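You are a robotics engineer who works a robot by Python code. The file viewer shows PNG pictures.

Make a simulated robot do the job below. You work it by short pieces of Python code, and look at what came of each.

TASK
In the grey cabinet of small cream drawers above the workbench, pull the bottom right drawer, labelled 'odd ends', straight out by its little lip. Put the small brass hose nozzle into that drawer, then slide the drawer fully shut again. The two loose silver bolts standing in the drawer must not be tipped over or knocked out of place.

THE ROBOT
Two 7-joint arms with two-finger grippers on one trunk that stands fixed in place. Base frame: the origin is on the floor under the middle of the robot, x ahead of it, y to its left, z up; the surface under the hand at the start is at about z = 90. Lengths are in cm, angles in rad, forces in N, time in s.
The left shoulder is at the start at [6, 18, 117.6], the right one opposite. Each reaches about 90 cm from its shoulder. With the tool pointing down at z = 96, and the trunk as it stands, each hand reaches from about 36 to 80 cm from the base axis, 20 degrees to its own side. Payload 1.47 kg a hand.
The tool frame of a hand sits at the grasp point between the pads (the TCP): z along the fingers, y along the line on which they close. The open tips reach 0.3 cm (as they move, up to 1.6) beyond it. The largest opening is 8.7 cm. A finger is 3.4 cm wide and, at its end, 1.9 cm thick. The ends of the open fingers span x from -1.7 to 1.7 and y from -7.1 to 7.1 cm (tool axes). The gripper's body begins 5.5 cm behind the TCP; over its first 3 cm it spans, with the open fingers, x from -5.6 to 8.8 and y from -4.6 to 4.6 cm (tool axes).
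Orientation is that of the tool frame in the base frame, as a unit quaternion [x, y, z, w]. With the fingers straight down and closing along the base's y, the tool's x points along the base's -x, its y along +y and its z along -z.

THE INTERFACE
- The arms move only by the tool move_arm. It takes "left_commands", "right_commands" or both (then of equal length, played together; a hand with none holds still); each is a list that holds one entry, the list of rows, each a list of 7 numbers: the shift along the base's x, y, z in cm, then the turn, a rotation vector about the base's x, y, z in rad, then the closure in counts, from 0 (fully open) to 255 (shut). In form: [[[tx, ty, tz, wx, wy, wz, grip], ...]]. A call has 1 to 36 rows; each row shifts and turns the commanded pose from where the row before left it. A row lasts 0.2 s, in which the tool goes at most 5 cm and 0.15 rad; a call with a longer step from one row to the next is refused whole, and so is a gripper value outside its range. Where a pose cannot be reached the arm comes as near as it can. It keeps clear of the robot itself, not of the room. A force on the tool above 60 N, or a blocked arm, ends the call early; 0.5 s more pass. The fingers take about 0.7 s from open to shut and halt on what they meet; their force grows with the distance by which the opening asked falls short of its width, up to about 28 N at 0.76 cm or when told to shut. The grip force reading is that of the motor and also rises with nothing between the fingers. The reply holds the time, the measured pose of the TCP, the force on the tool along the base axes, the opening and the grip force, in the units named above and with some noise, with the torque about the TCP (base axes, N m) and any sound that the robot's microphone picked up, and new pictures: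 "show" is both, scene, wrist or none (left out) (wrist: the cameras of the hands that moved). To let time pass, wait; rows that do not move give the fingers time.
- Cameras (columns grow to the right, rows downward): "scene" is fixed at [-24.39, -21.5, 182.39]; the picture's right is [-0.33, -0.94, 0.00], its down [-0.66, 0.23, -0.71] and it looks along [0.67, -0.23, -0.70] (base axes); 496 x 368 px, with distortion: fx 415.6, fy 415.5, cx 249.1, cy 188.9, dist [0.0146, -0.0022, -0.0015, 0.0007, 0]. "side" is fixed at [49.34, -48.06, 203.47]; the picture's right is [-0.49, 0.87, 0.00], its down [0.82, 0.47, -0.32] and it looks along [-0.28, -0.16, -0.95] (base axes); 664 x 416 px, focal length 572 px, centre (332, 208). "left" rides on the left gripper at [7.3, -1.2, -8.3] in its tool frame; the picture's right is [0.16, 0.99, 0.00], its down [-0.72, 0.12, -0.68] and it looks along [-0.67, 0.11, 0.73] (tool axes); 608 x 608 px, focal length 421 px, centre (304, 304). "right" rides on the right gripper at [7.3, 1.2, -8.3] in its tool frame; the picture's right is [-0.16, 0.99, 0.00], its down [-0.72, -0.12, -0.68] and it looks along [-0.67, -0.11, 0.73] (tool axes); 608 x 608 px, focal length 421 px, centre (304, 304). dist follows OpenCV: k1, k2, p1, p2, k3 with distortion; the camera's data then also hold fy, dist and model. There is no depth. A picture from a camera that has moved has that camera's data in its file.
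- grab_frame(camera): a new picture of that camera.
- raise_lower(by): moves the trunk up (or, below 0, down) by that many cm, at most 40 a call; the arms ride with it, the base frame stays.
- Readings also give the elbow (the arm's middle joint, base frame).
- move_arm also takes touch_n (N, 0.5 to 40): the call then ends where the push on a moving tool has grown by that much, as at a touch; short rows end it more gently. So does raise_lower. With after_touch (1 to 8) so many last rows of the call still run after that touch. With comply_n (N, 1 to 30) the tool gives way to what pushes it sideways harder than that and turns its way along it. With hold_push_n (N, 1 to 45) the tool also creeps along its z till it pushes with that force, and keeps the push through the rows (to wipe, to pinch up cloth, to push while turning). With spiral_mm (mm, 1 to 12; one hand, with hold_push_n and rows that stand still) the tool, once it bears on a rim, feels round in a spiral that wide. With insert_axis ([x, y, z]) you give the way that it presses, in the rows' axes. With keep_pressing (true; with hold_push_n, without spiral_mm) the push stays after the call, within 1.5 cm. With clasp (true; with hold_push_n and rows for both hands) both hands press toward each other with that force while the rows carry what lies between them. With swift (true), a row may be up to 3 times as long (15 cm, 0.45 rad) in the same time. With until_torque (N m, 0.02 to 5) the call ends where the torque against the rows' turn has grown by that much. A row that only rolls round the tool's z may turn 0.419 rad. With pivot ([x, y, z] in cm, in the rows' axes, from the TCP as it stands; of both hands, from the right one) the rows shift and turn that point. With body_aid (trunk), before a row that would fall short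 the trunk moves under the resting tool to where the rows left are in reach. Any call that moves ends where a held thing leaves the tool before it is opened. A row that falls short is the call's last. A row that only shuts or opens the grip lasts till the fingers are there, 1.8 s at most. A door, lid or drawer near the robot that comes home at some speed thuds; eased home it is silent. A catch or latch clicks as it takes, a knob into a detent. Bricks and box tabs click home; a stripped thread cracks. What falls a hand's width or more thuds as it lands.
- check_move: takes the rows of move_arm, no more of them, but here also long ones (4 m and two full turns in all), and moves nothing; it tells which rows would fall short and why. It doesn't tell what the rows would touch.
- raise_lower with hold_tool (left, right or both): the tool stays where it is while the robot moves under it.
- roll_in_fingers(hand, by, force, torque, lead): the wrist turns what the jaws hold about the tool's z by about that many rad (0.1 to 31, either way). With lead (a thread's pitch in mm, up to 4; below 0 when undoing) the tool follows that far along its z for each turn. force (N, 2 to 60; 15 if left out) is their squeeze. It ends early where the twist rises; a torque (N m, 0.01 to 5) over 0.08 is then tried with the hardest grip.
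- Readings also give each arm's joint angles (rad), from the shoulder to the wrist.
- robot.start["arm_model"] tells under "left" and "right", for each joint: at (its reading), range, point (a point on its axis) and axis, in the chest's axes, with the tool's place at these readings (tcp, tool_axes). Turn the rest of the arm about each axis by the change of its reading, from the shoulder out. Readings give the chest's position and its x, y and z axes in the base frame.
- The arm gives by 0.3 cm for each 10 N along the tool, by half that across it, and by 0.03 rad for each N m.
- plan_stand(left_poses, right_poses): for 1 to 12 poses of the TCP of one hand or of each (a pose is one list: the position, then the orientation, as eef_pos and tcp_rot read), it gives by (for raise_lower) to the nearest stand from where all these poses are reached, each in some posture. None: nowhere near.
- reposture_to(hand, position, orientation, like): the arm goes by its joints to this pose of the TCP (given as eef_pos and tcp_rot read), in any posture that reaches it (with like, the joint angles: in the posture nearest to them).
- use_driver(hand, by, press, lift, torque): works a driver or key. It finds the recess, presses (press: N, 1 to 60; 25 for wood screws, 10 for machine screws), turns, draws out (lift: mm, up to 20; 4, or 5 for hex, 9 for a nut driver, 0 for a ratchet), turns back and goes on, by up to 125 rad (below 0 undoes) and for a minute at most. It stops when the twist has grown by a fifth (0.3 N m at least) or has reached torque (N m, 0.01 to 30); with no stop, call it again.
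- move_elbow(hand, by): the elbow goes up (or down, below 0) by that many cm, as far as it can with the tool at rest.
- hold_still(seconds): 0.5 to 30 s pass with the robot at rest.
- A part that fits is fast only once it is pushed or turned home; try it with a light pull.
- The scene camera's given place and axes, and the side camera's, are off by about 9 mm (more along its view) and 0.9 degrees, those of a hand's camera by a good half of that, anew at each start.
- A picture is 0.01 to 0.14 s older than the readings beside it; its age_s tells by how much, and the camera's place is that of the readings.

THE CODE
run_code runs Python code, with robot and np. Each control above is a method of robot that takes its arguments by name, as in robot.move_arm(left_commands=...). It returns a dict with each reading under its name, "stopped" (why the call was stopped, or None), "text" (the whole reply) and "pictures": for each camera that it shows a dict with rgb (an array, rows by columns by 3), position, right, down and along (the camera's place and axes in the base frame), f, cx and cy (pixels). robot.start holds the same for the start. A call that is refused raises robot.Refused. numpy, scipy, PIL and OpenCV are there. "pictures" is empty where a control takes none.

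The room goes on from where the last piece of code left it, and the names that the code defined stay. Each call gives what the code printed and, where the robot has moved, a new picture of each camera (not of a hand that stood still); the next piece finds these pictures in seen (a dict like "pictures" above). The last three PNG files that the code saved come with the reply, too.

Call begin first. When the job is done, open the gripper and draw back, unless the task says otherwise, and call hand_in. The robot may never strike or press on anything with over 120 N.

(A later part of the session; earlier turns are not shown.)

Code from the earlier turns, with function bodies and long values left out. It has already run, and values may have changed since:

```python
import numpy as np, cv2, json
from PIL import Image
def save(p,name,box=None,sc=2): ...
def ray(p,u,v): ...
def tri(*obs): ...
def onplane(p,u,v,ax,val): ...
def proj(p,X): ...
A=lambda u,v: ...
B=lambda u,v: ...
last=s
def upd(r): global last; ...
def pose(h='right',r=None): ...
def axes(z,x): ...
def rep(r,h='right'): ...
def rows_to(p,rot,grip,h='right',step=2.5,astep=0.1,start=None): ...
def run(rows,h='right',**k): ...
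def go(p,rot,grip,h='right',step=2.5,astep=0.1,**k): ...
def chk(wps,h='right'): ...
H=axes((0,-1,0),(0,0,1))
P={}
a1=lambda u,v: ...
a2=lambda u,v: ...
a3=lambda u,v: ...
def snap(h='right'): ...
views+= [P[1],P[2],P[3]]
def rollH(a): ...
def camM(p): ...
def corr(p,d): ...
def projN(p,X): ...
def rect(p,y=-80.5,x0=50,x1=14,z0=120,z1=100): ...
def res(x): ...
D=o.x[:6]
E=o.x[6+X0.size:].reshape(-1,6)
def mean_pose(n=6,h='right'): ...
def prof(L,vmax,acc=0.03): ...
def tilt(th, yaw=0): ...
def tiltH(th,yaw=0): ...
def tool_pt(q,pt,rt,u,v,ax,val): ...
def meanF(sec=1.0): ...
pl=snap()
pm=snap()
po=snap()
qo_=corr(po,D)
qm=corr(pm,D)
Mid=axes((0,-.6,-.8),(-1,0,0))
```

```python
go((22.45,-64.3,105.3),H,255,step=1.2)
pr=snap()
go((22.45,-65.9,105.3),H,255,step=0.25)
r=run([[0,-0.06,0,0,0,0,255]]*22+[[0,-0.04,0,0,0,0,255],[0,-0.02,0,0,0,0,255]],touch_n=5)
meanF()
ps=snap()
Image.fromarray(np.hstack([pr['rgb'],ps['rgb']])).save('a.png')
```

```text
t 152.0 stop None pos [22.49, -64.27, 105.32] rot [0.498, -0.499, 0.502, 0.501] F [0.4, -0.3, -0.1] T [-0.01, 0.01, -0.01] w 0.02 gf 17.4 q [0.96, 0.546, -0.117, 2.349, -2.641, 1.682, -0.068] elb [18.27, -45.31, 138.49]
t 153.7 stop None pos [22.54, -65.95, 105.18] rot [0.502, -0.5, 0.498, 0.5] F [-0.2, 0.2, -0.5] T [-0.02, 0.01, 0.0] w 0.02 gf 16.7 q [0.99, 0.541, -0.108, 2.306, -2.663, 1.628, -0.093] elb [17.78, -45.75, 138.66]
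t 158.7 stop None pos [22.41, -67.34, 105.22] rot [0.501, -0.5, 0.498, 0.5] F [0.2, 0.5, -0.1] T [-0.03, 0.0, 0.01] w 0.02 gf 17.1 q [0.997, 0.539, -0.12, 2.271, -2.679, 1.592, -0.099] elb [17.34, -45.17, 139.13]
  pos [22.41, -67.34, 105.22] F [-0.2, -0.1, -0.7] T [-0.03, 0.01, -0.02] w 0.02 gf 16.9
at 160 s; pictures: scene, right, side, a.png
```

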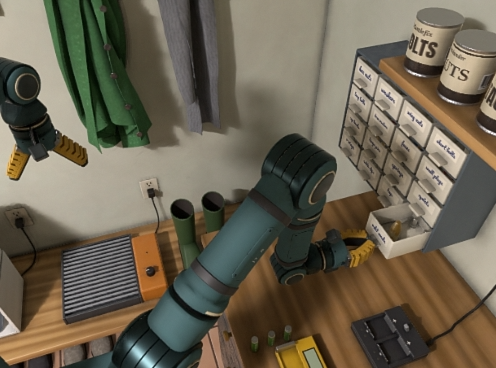

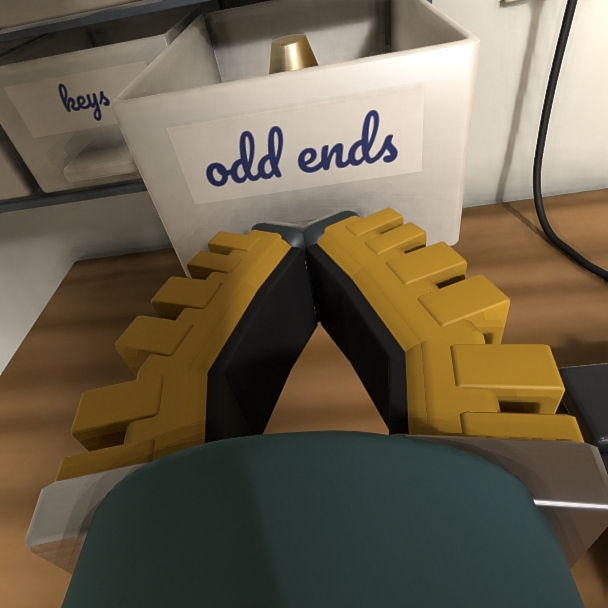

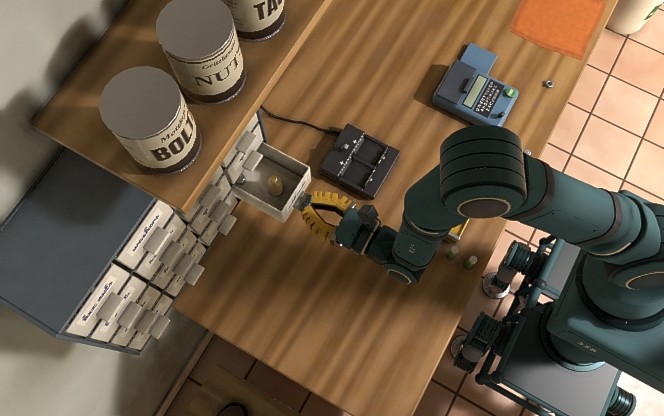

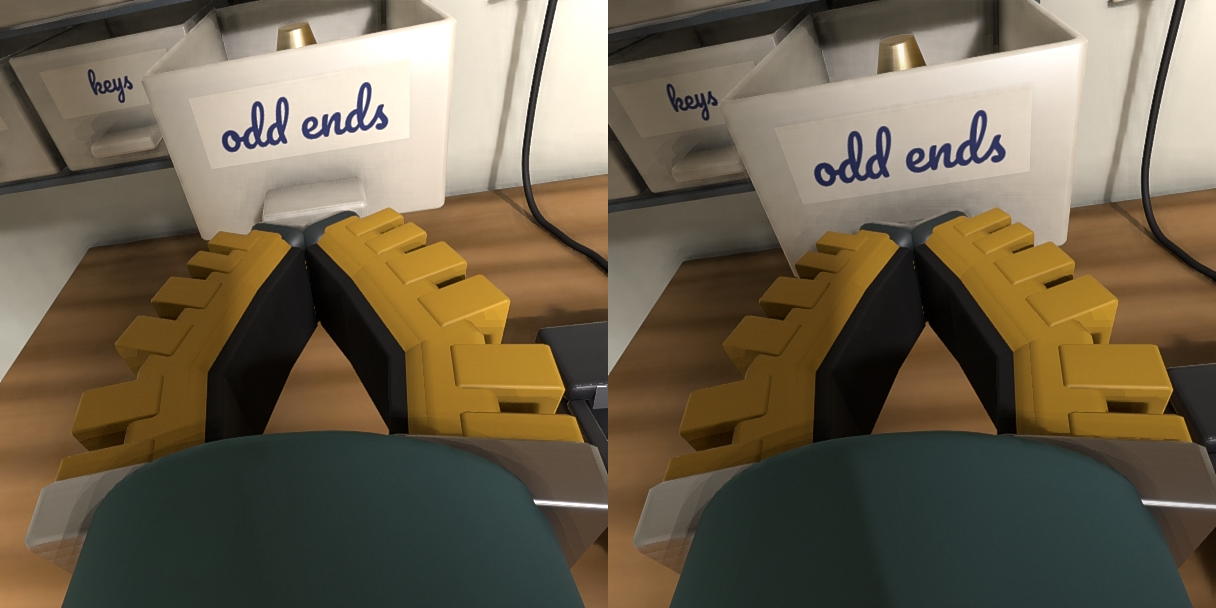

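```python
ims=[]
for L in (-3.6,-2.4,-2.2):
    r=run([[0,float(d),0,0,0,0,255] for d in prof(L,0.13,0.03)],touch_n=4)
    meanF(0.5)
    ims.append(snap()['rgb'][:260])
    if r['stopped']: break
Image.fromarray(np.vstack(ims)).resize((912,390*len(ims)),Image.LANCZOS).save('a.png')
```

```text
t 166.3 stop None pos [22.43, -70.91, 105.26] rot [0.501, -0.5, 0.499, 0.5] F [-1.6, 0.0, 1.9] T [-0.04, -0.02, -0.03] w 0.02 gf 17.6 q [1.016, 0.555, -0.147, 2.164, -2.71, 1.497, -0.112] elb [17.36, -46.06, 137.89]
  pos [22.46, -70.9, 105.22] F [-0.3, 0.8, 1.1] T [-0.04, 0.01, -0.01] w 0.02 gf 17.5
t 171.4 stop None pos [22.46, -73.34, 105.22] rot [0.502, -0.5, 0.499, 0.499] F [0.1, 0.0, 0.0] T [-0.04, 0.02, -0.02] w 0.02 gf 17.3 q [1.03, 0.565, -0.161, 2.094, -2.726, 1.436, -0.119] elb [17.11, -46.49, 137.74]
  pos [22.49, -73.35, 105.22] F [-1.5, 0.3, -0.1] T [-0.01, -0.02, 0.0] w 0.02 gf 20.0
t 176.5 stop None pos [22.5, -75.62, 105.24] rot [0.502, -0.5, 0.498, 0.5] F [0.2, 0.7, 0.1] T [-0.03, -0.01, 0.02] w 0.02 gf 16.4 q [1.061, 0.579, -0.148, 2.021, -2.745, 1.382, -0.136] elb [16.71, -46.8, 137.38]
  pos [22.47, -75.64, 105.25] F [0.3, 0.7, -0.4] T [-0.01, 0.02, -0.01] w 0.02 gf 17.3
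at 177 s; pictures: scene, right, side, a.png
```

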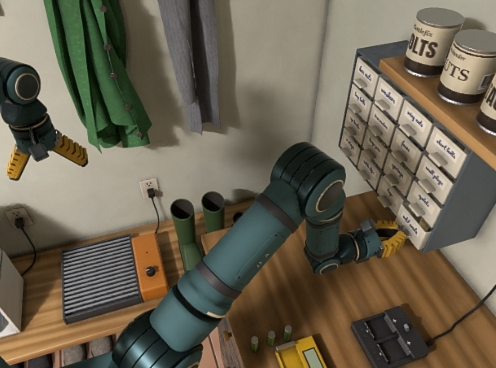

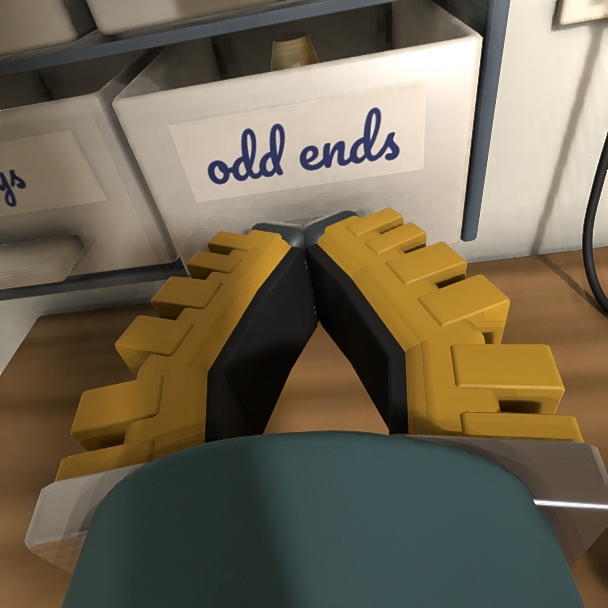

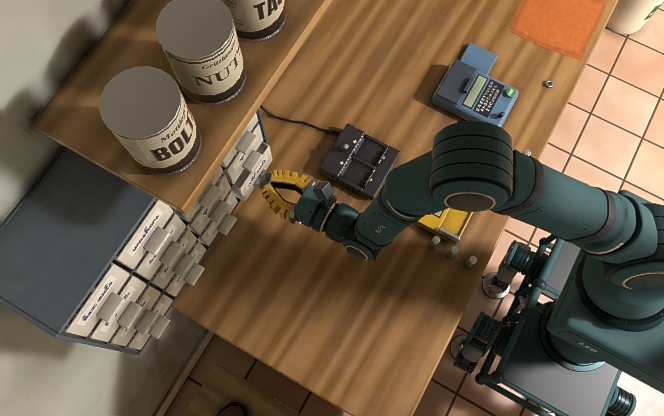

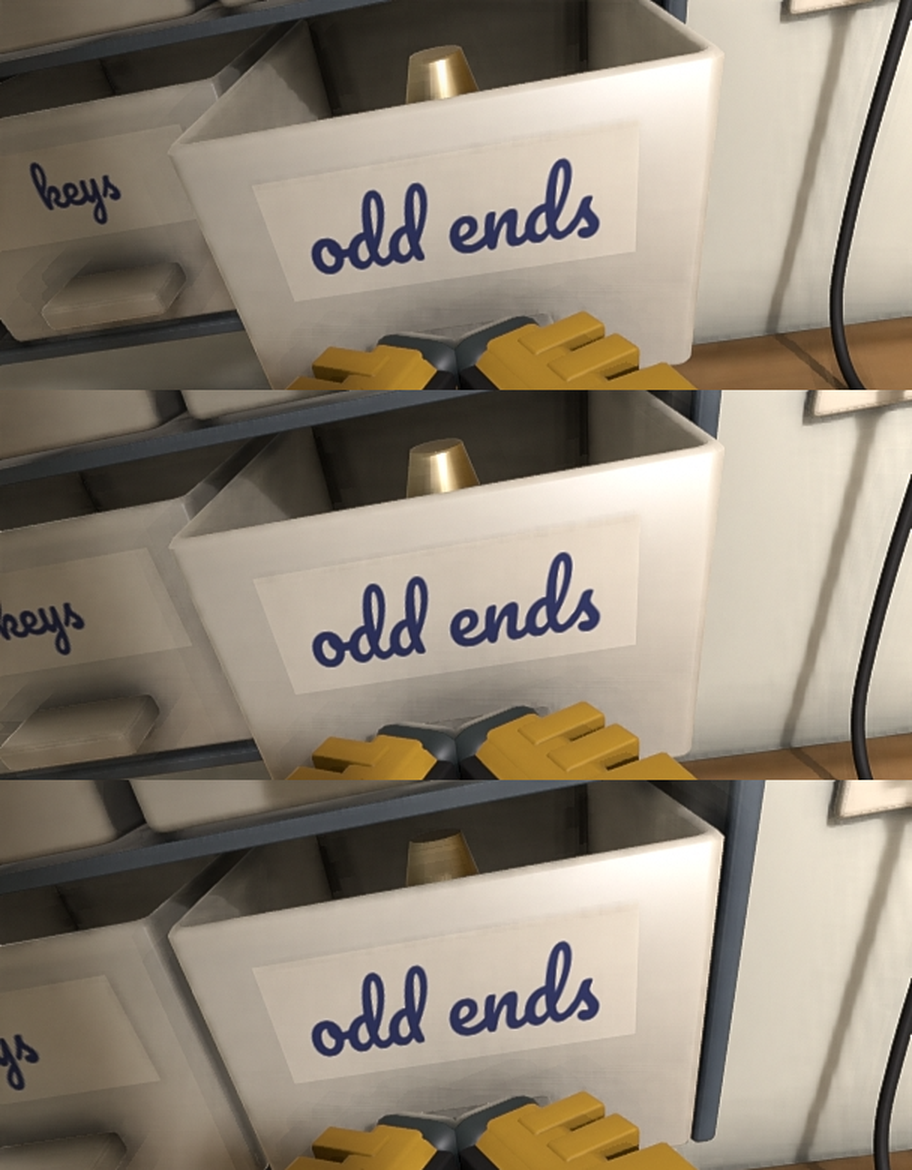

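```python
r=run([[0,-0.05,0,0,0,0,255]]*30,touch_n=3.5)
print(r['text'][-250:])
F=meanF()
for i in range(4):
    if F[1]>3: break
    upd(robot.move_arm(right_commands=[[[0,-0.03,0,0,0,0,255]]*2]));F=meanF()
```

```text
t 183.2 stop stopped in row 28 (right hand): the force on the tool changed by as much as was asked; the commanded pose now lies on the row's line, as far along as the tool got pos [22.52, -76.77, 105.28] rot [0.501, -0.5, 0.499, 0.5] F [0.5, 1.1, 0.0] T [0.02, -0.04, -0.01] w 0.02 gf 17.1 q [1.066, 0.588, -0.155, 1.984, -2.751, 1.354, -0.138] elb [16.55, -46.96, 136.97]
.44]
chest axes: [[1.0, 0.0, 0.0], [0.0, 1.0, -0.0001], [0.0, 0.0001, 1.0]]
heard: thud
stopped in row 28 (right hand): the force on the tool changed by as much as was asked; the commanded pose now lies on the row's line, as far along as the tool got
  pos [22.51, -76.77, 105.27] F [0.4, 0.9, 0.7] T [0.0, 0.02, 0.0] w 0.02 gf 17.1
  pos [22.46, -76.84, 105.36] F [-0.1, 1.1, 0.0] T [0.0, -0.01, 0.0] w 0.02 gf 16.5
  pos [22.47, -76.85, 105.36] F [-0.9, 2.5, -1.3] T [0.01, -0.01, -0.01] w 0.02 gf 22.6
  pos [22.47, -76.85, 105.36] F [-1.4, 3.3, 1.0] T [-0.01, -0.01, 0.0] w 0.02 gf 22.4
at 189 s; pictures: scene, right, side
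```

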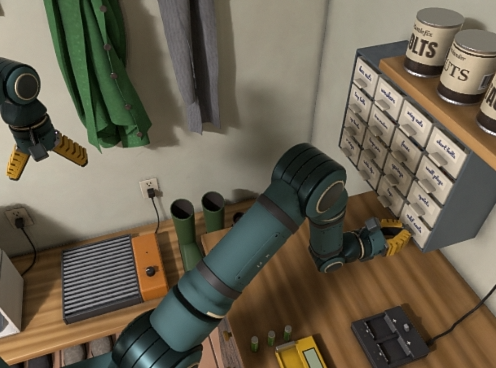

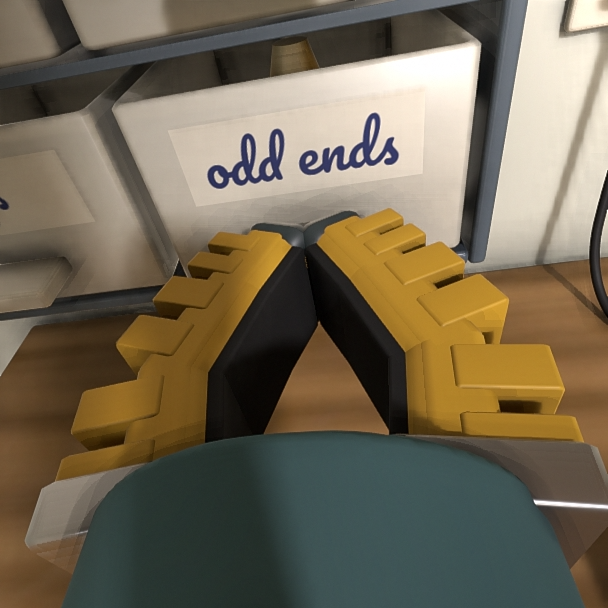

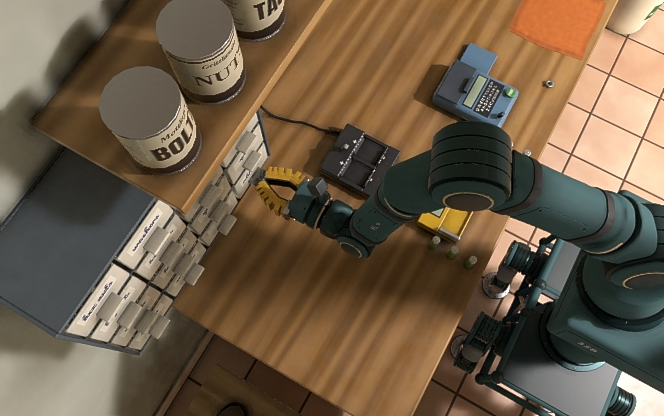

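```python
run([[0,float(d),0,0,0,0,255] for d in prof(6.5,0.6,0.1)])
go((22.3,-70,106.5),H,0)
f3=snap()
go((27.04,-69.08,113.08),H,0)
f4=snap()
go((28.85,-63.88,116),H,0)
f1=snap()
def cr(p,box,sc): 
    im=Image.fromarray(p['rgb']).crop(box);return np.array(im.resize((im.width*sc,im.height*sc),Image.LANCZOS))
Image.fromarray(np.vstack([cr(views[0],(330,140,520,280),5),cr(f1,(330,140,520,280),5)])).save('a.png')
Image.fromarray(np.vstack([cr(views[3],(300,140,520,290),4),cr(f4,(300,140,520,290),4)])).save('b.png')
Image.fromarray(np.vstack([cr(views[2],(100,0,460,240),2),cr(f3,(100,0,460,240),2)])).save('c.png')
```

```text
t 192.4 stop None pos [22.62, -70.57, 105.33] rot [0.503, -0.5, 0.498, 0.499] F [0.4, 0.4, -0.1] T [0.02, 0.0, 0.01] w 0.02 gf 17.2 q [1.009, 0.548, -0.148, 2.182, -2.705, 1.506, -0.112] elb [17.46, -45.59, 138.28]
t 193.3 stop None pos [22.09, -69.72, 106.5] rot [0.496, -0.501, 0.5, 0.503] F [1.1, 0.8, -0.5] T [0.01, -0.02, -0.01] w 8.69 gf 0.1 q [1.0, 0.515, -0.15, 2.213, -2.695, 1.518, -0.112] elb [16.73, -45.18, 139.49]
t 194.5 stop None pos [27.03, -69.15, 113.04] rot [0.502, -0.5, 0.498, 0.499] F [0.2, 0.4, -0.7] T [-0.01, -0.01, 0.0] w 8.69 gf 0.0 q [0.887, 0.358, -0.108, 2.201, -2.574, 1.4, -0.29] elb [15.83, -41.46, 143.83]
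t 195.6 stop None pos [28.91, -63.93, 116.0] rot [0.499, -0.5, 0.5, 0.501] F [1.0, 0.5, 0.2] T [0.0, 0.02, -0.01] w 8.69 gf 0.1 q [0.787, 0.271, -0.059, 2.311, -2.459, 1.48, -0.353] elb [15.31, -38.5, 146.19]
at 196 s; pictures: scene, right, side, a.png, b.png, c.png
```

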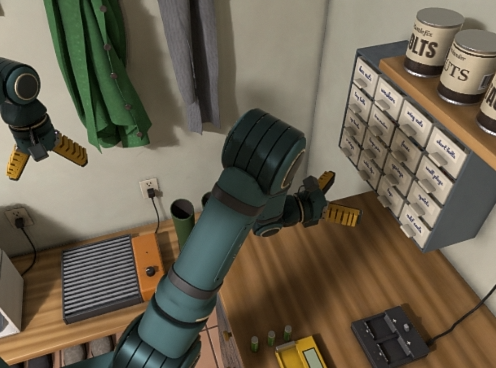

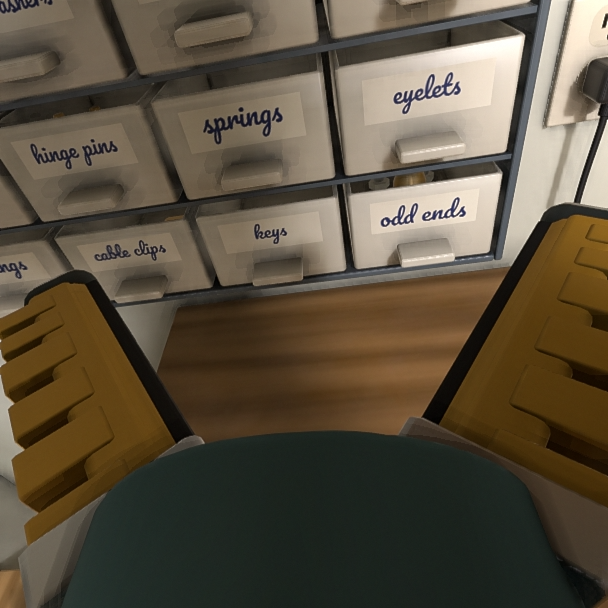

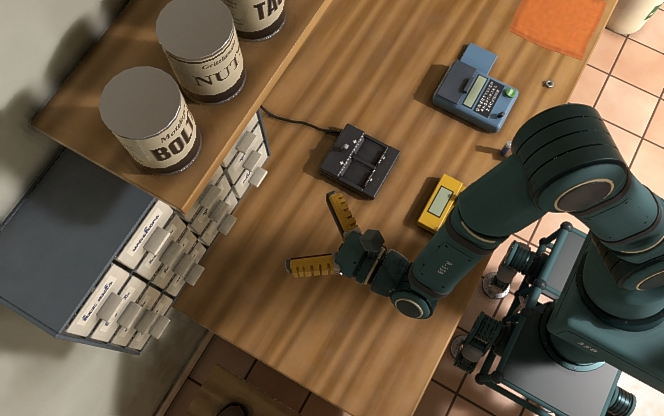

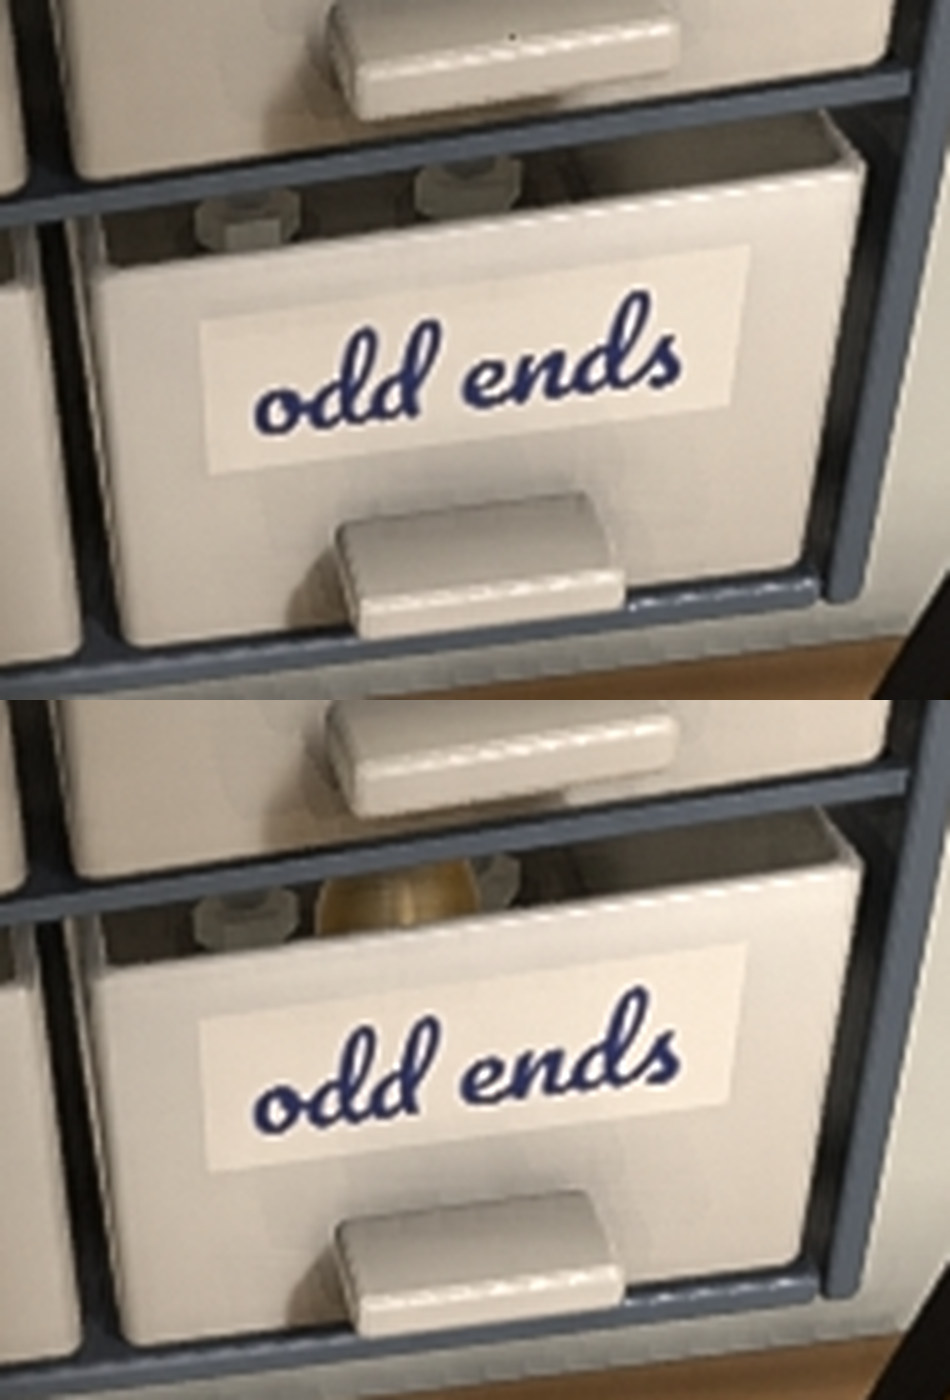

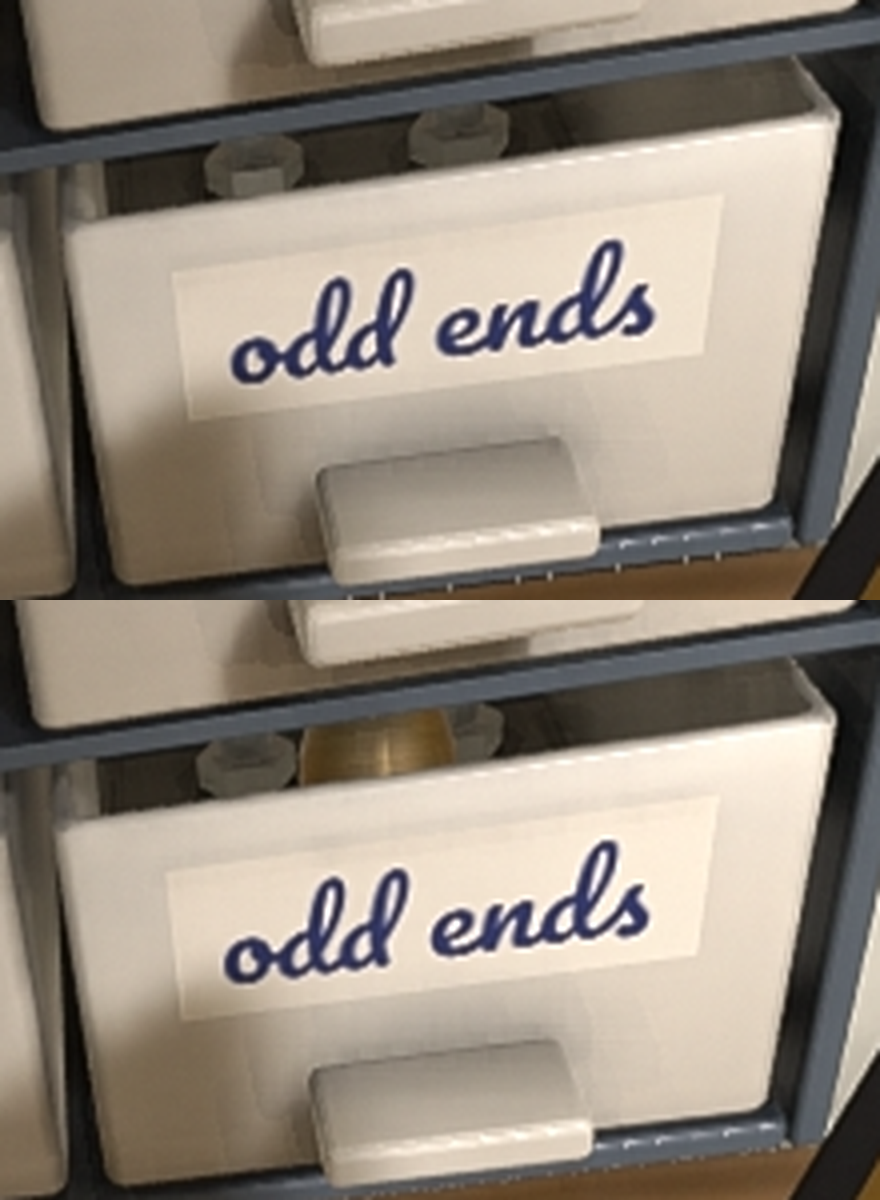

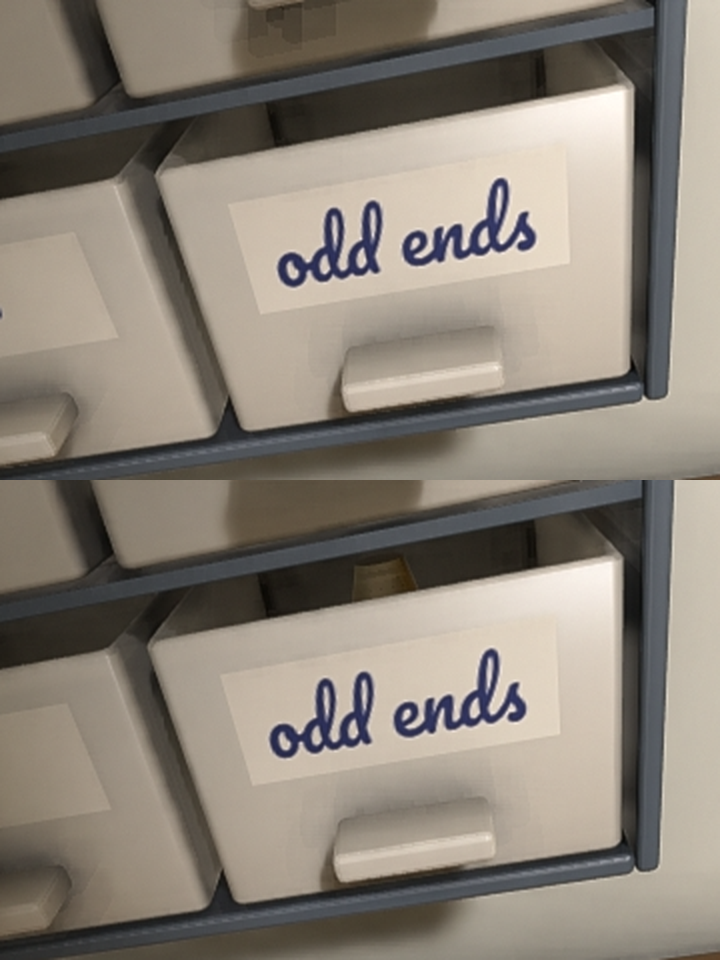

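```python
chk([((32,-52,120),Mid)])
go((32,-52,120),Mid,0)
meanF(1.0)
```

```text
every row is in reach
t 199.5 stop None pos [32.07, -52.12, 119.99] rot [0.001, 0.947, -0.32, 0.002] F [-0.6, 0.3, -0.3] T [0.0, 0.0, 0.0] w 8.69 gf 0.1 q [0.642, -0.145, 0.106, 2.196, -1.187, 0.88, 0.185] elb [4.84, -29.31, 152.27]
  pos [32.07, -52.13, 119.97] F [0.1, -0.5, 0.4] T [0.02, 0.0, -0.02] w 8.69 gf 0.0
at 201 s; pictures: scene, right, side
```

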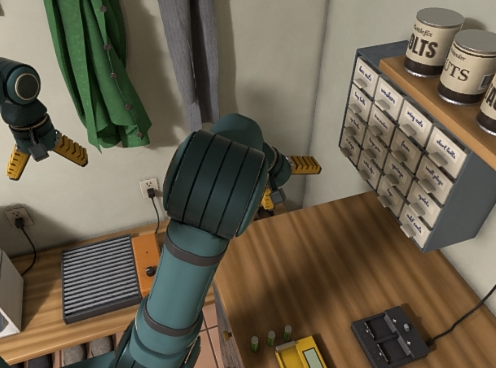

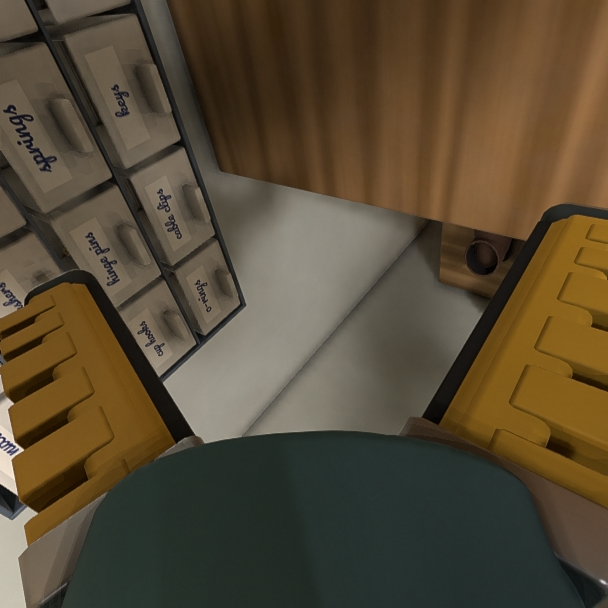

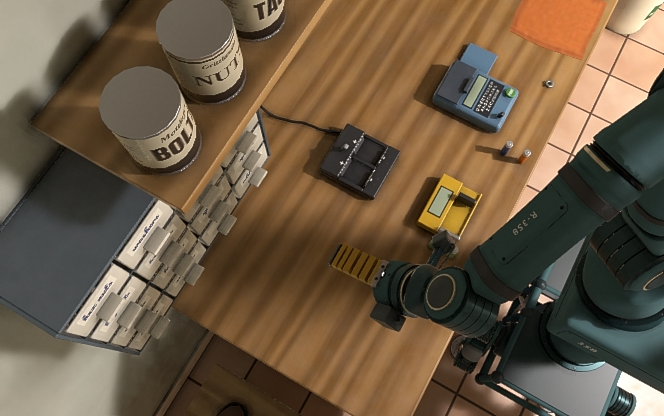

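Request:
hand_in()

```text
Handed in.
```

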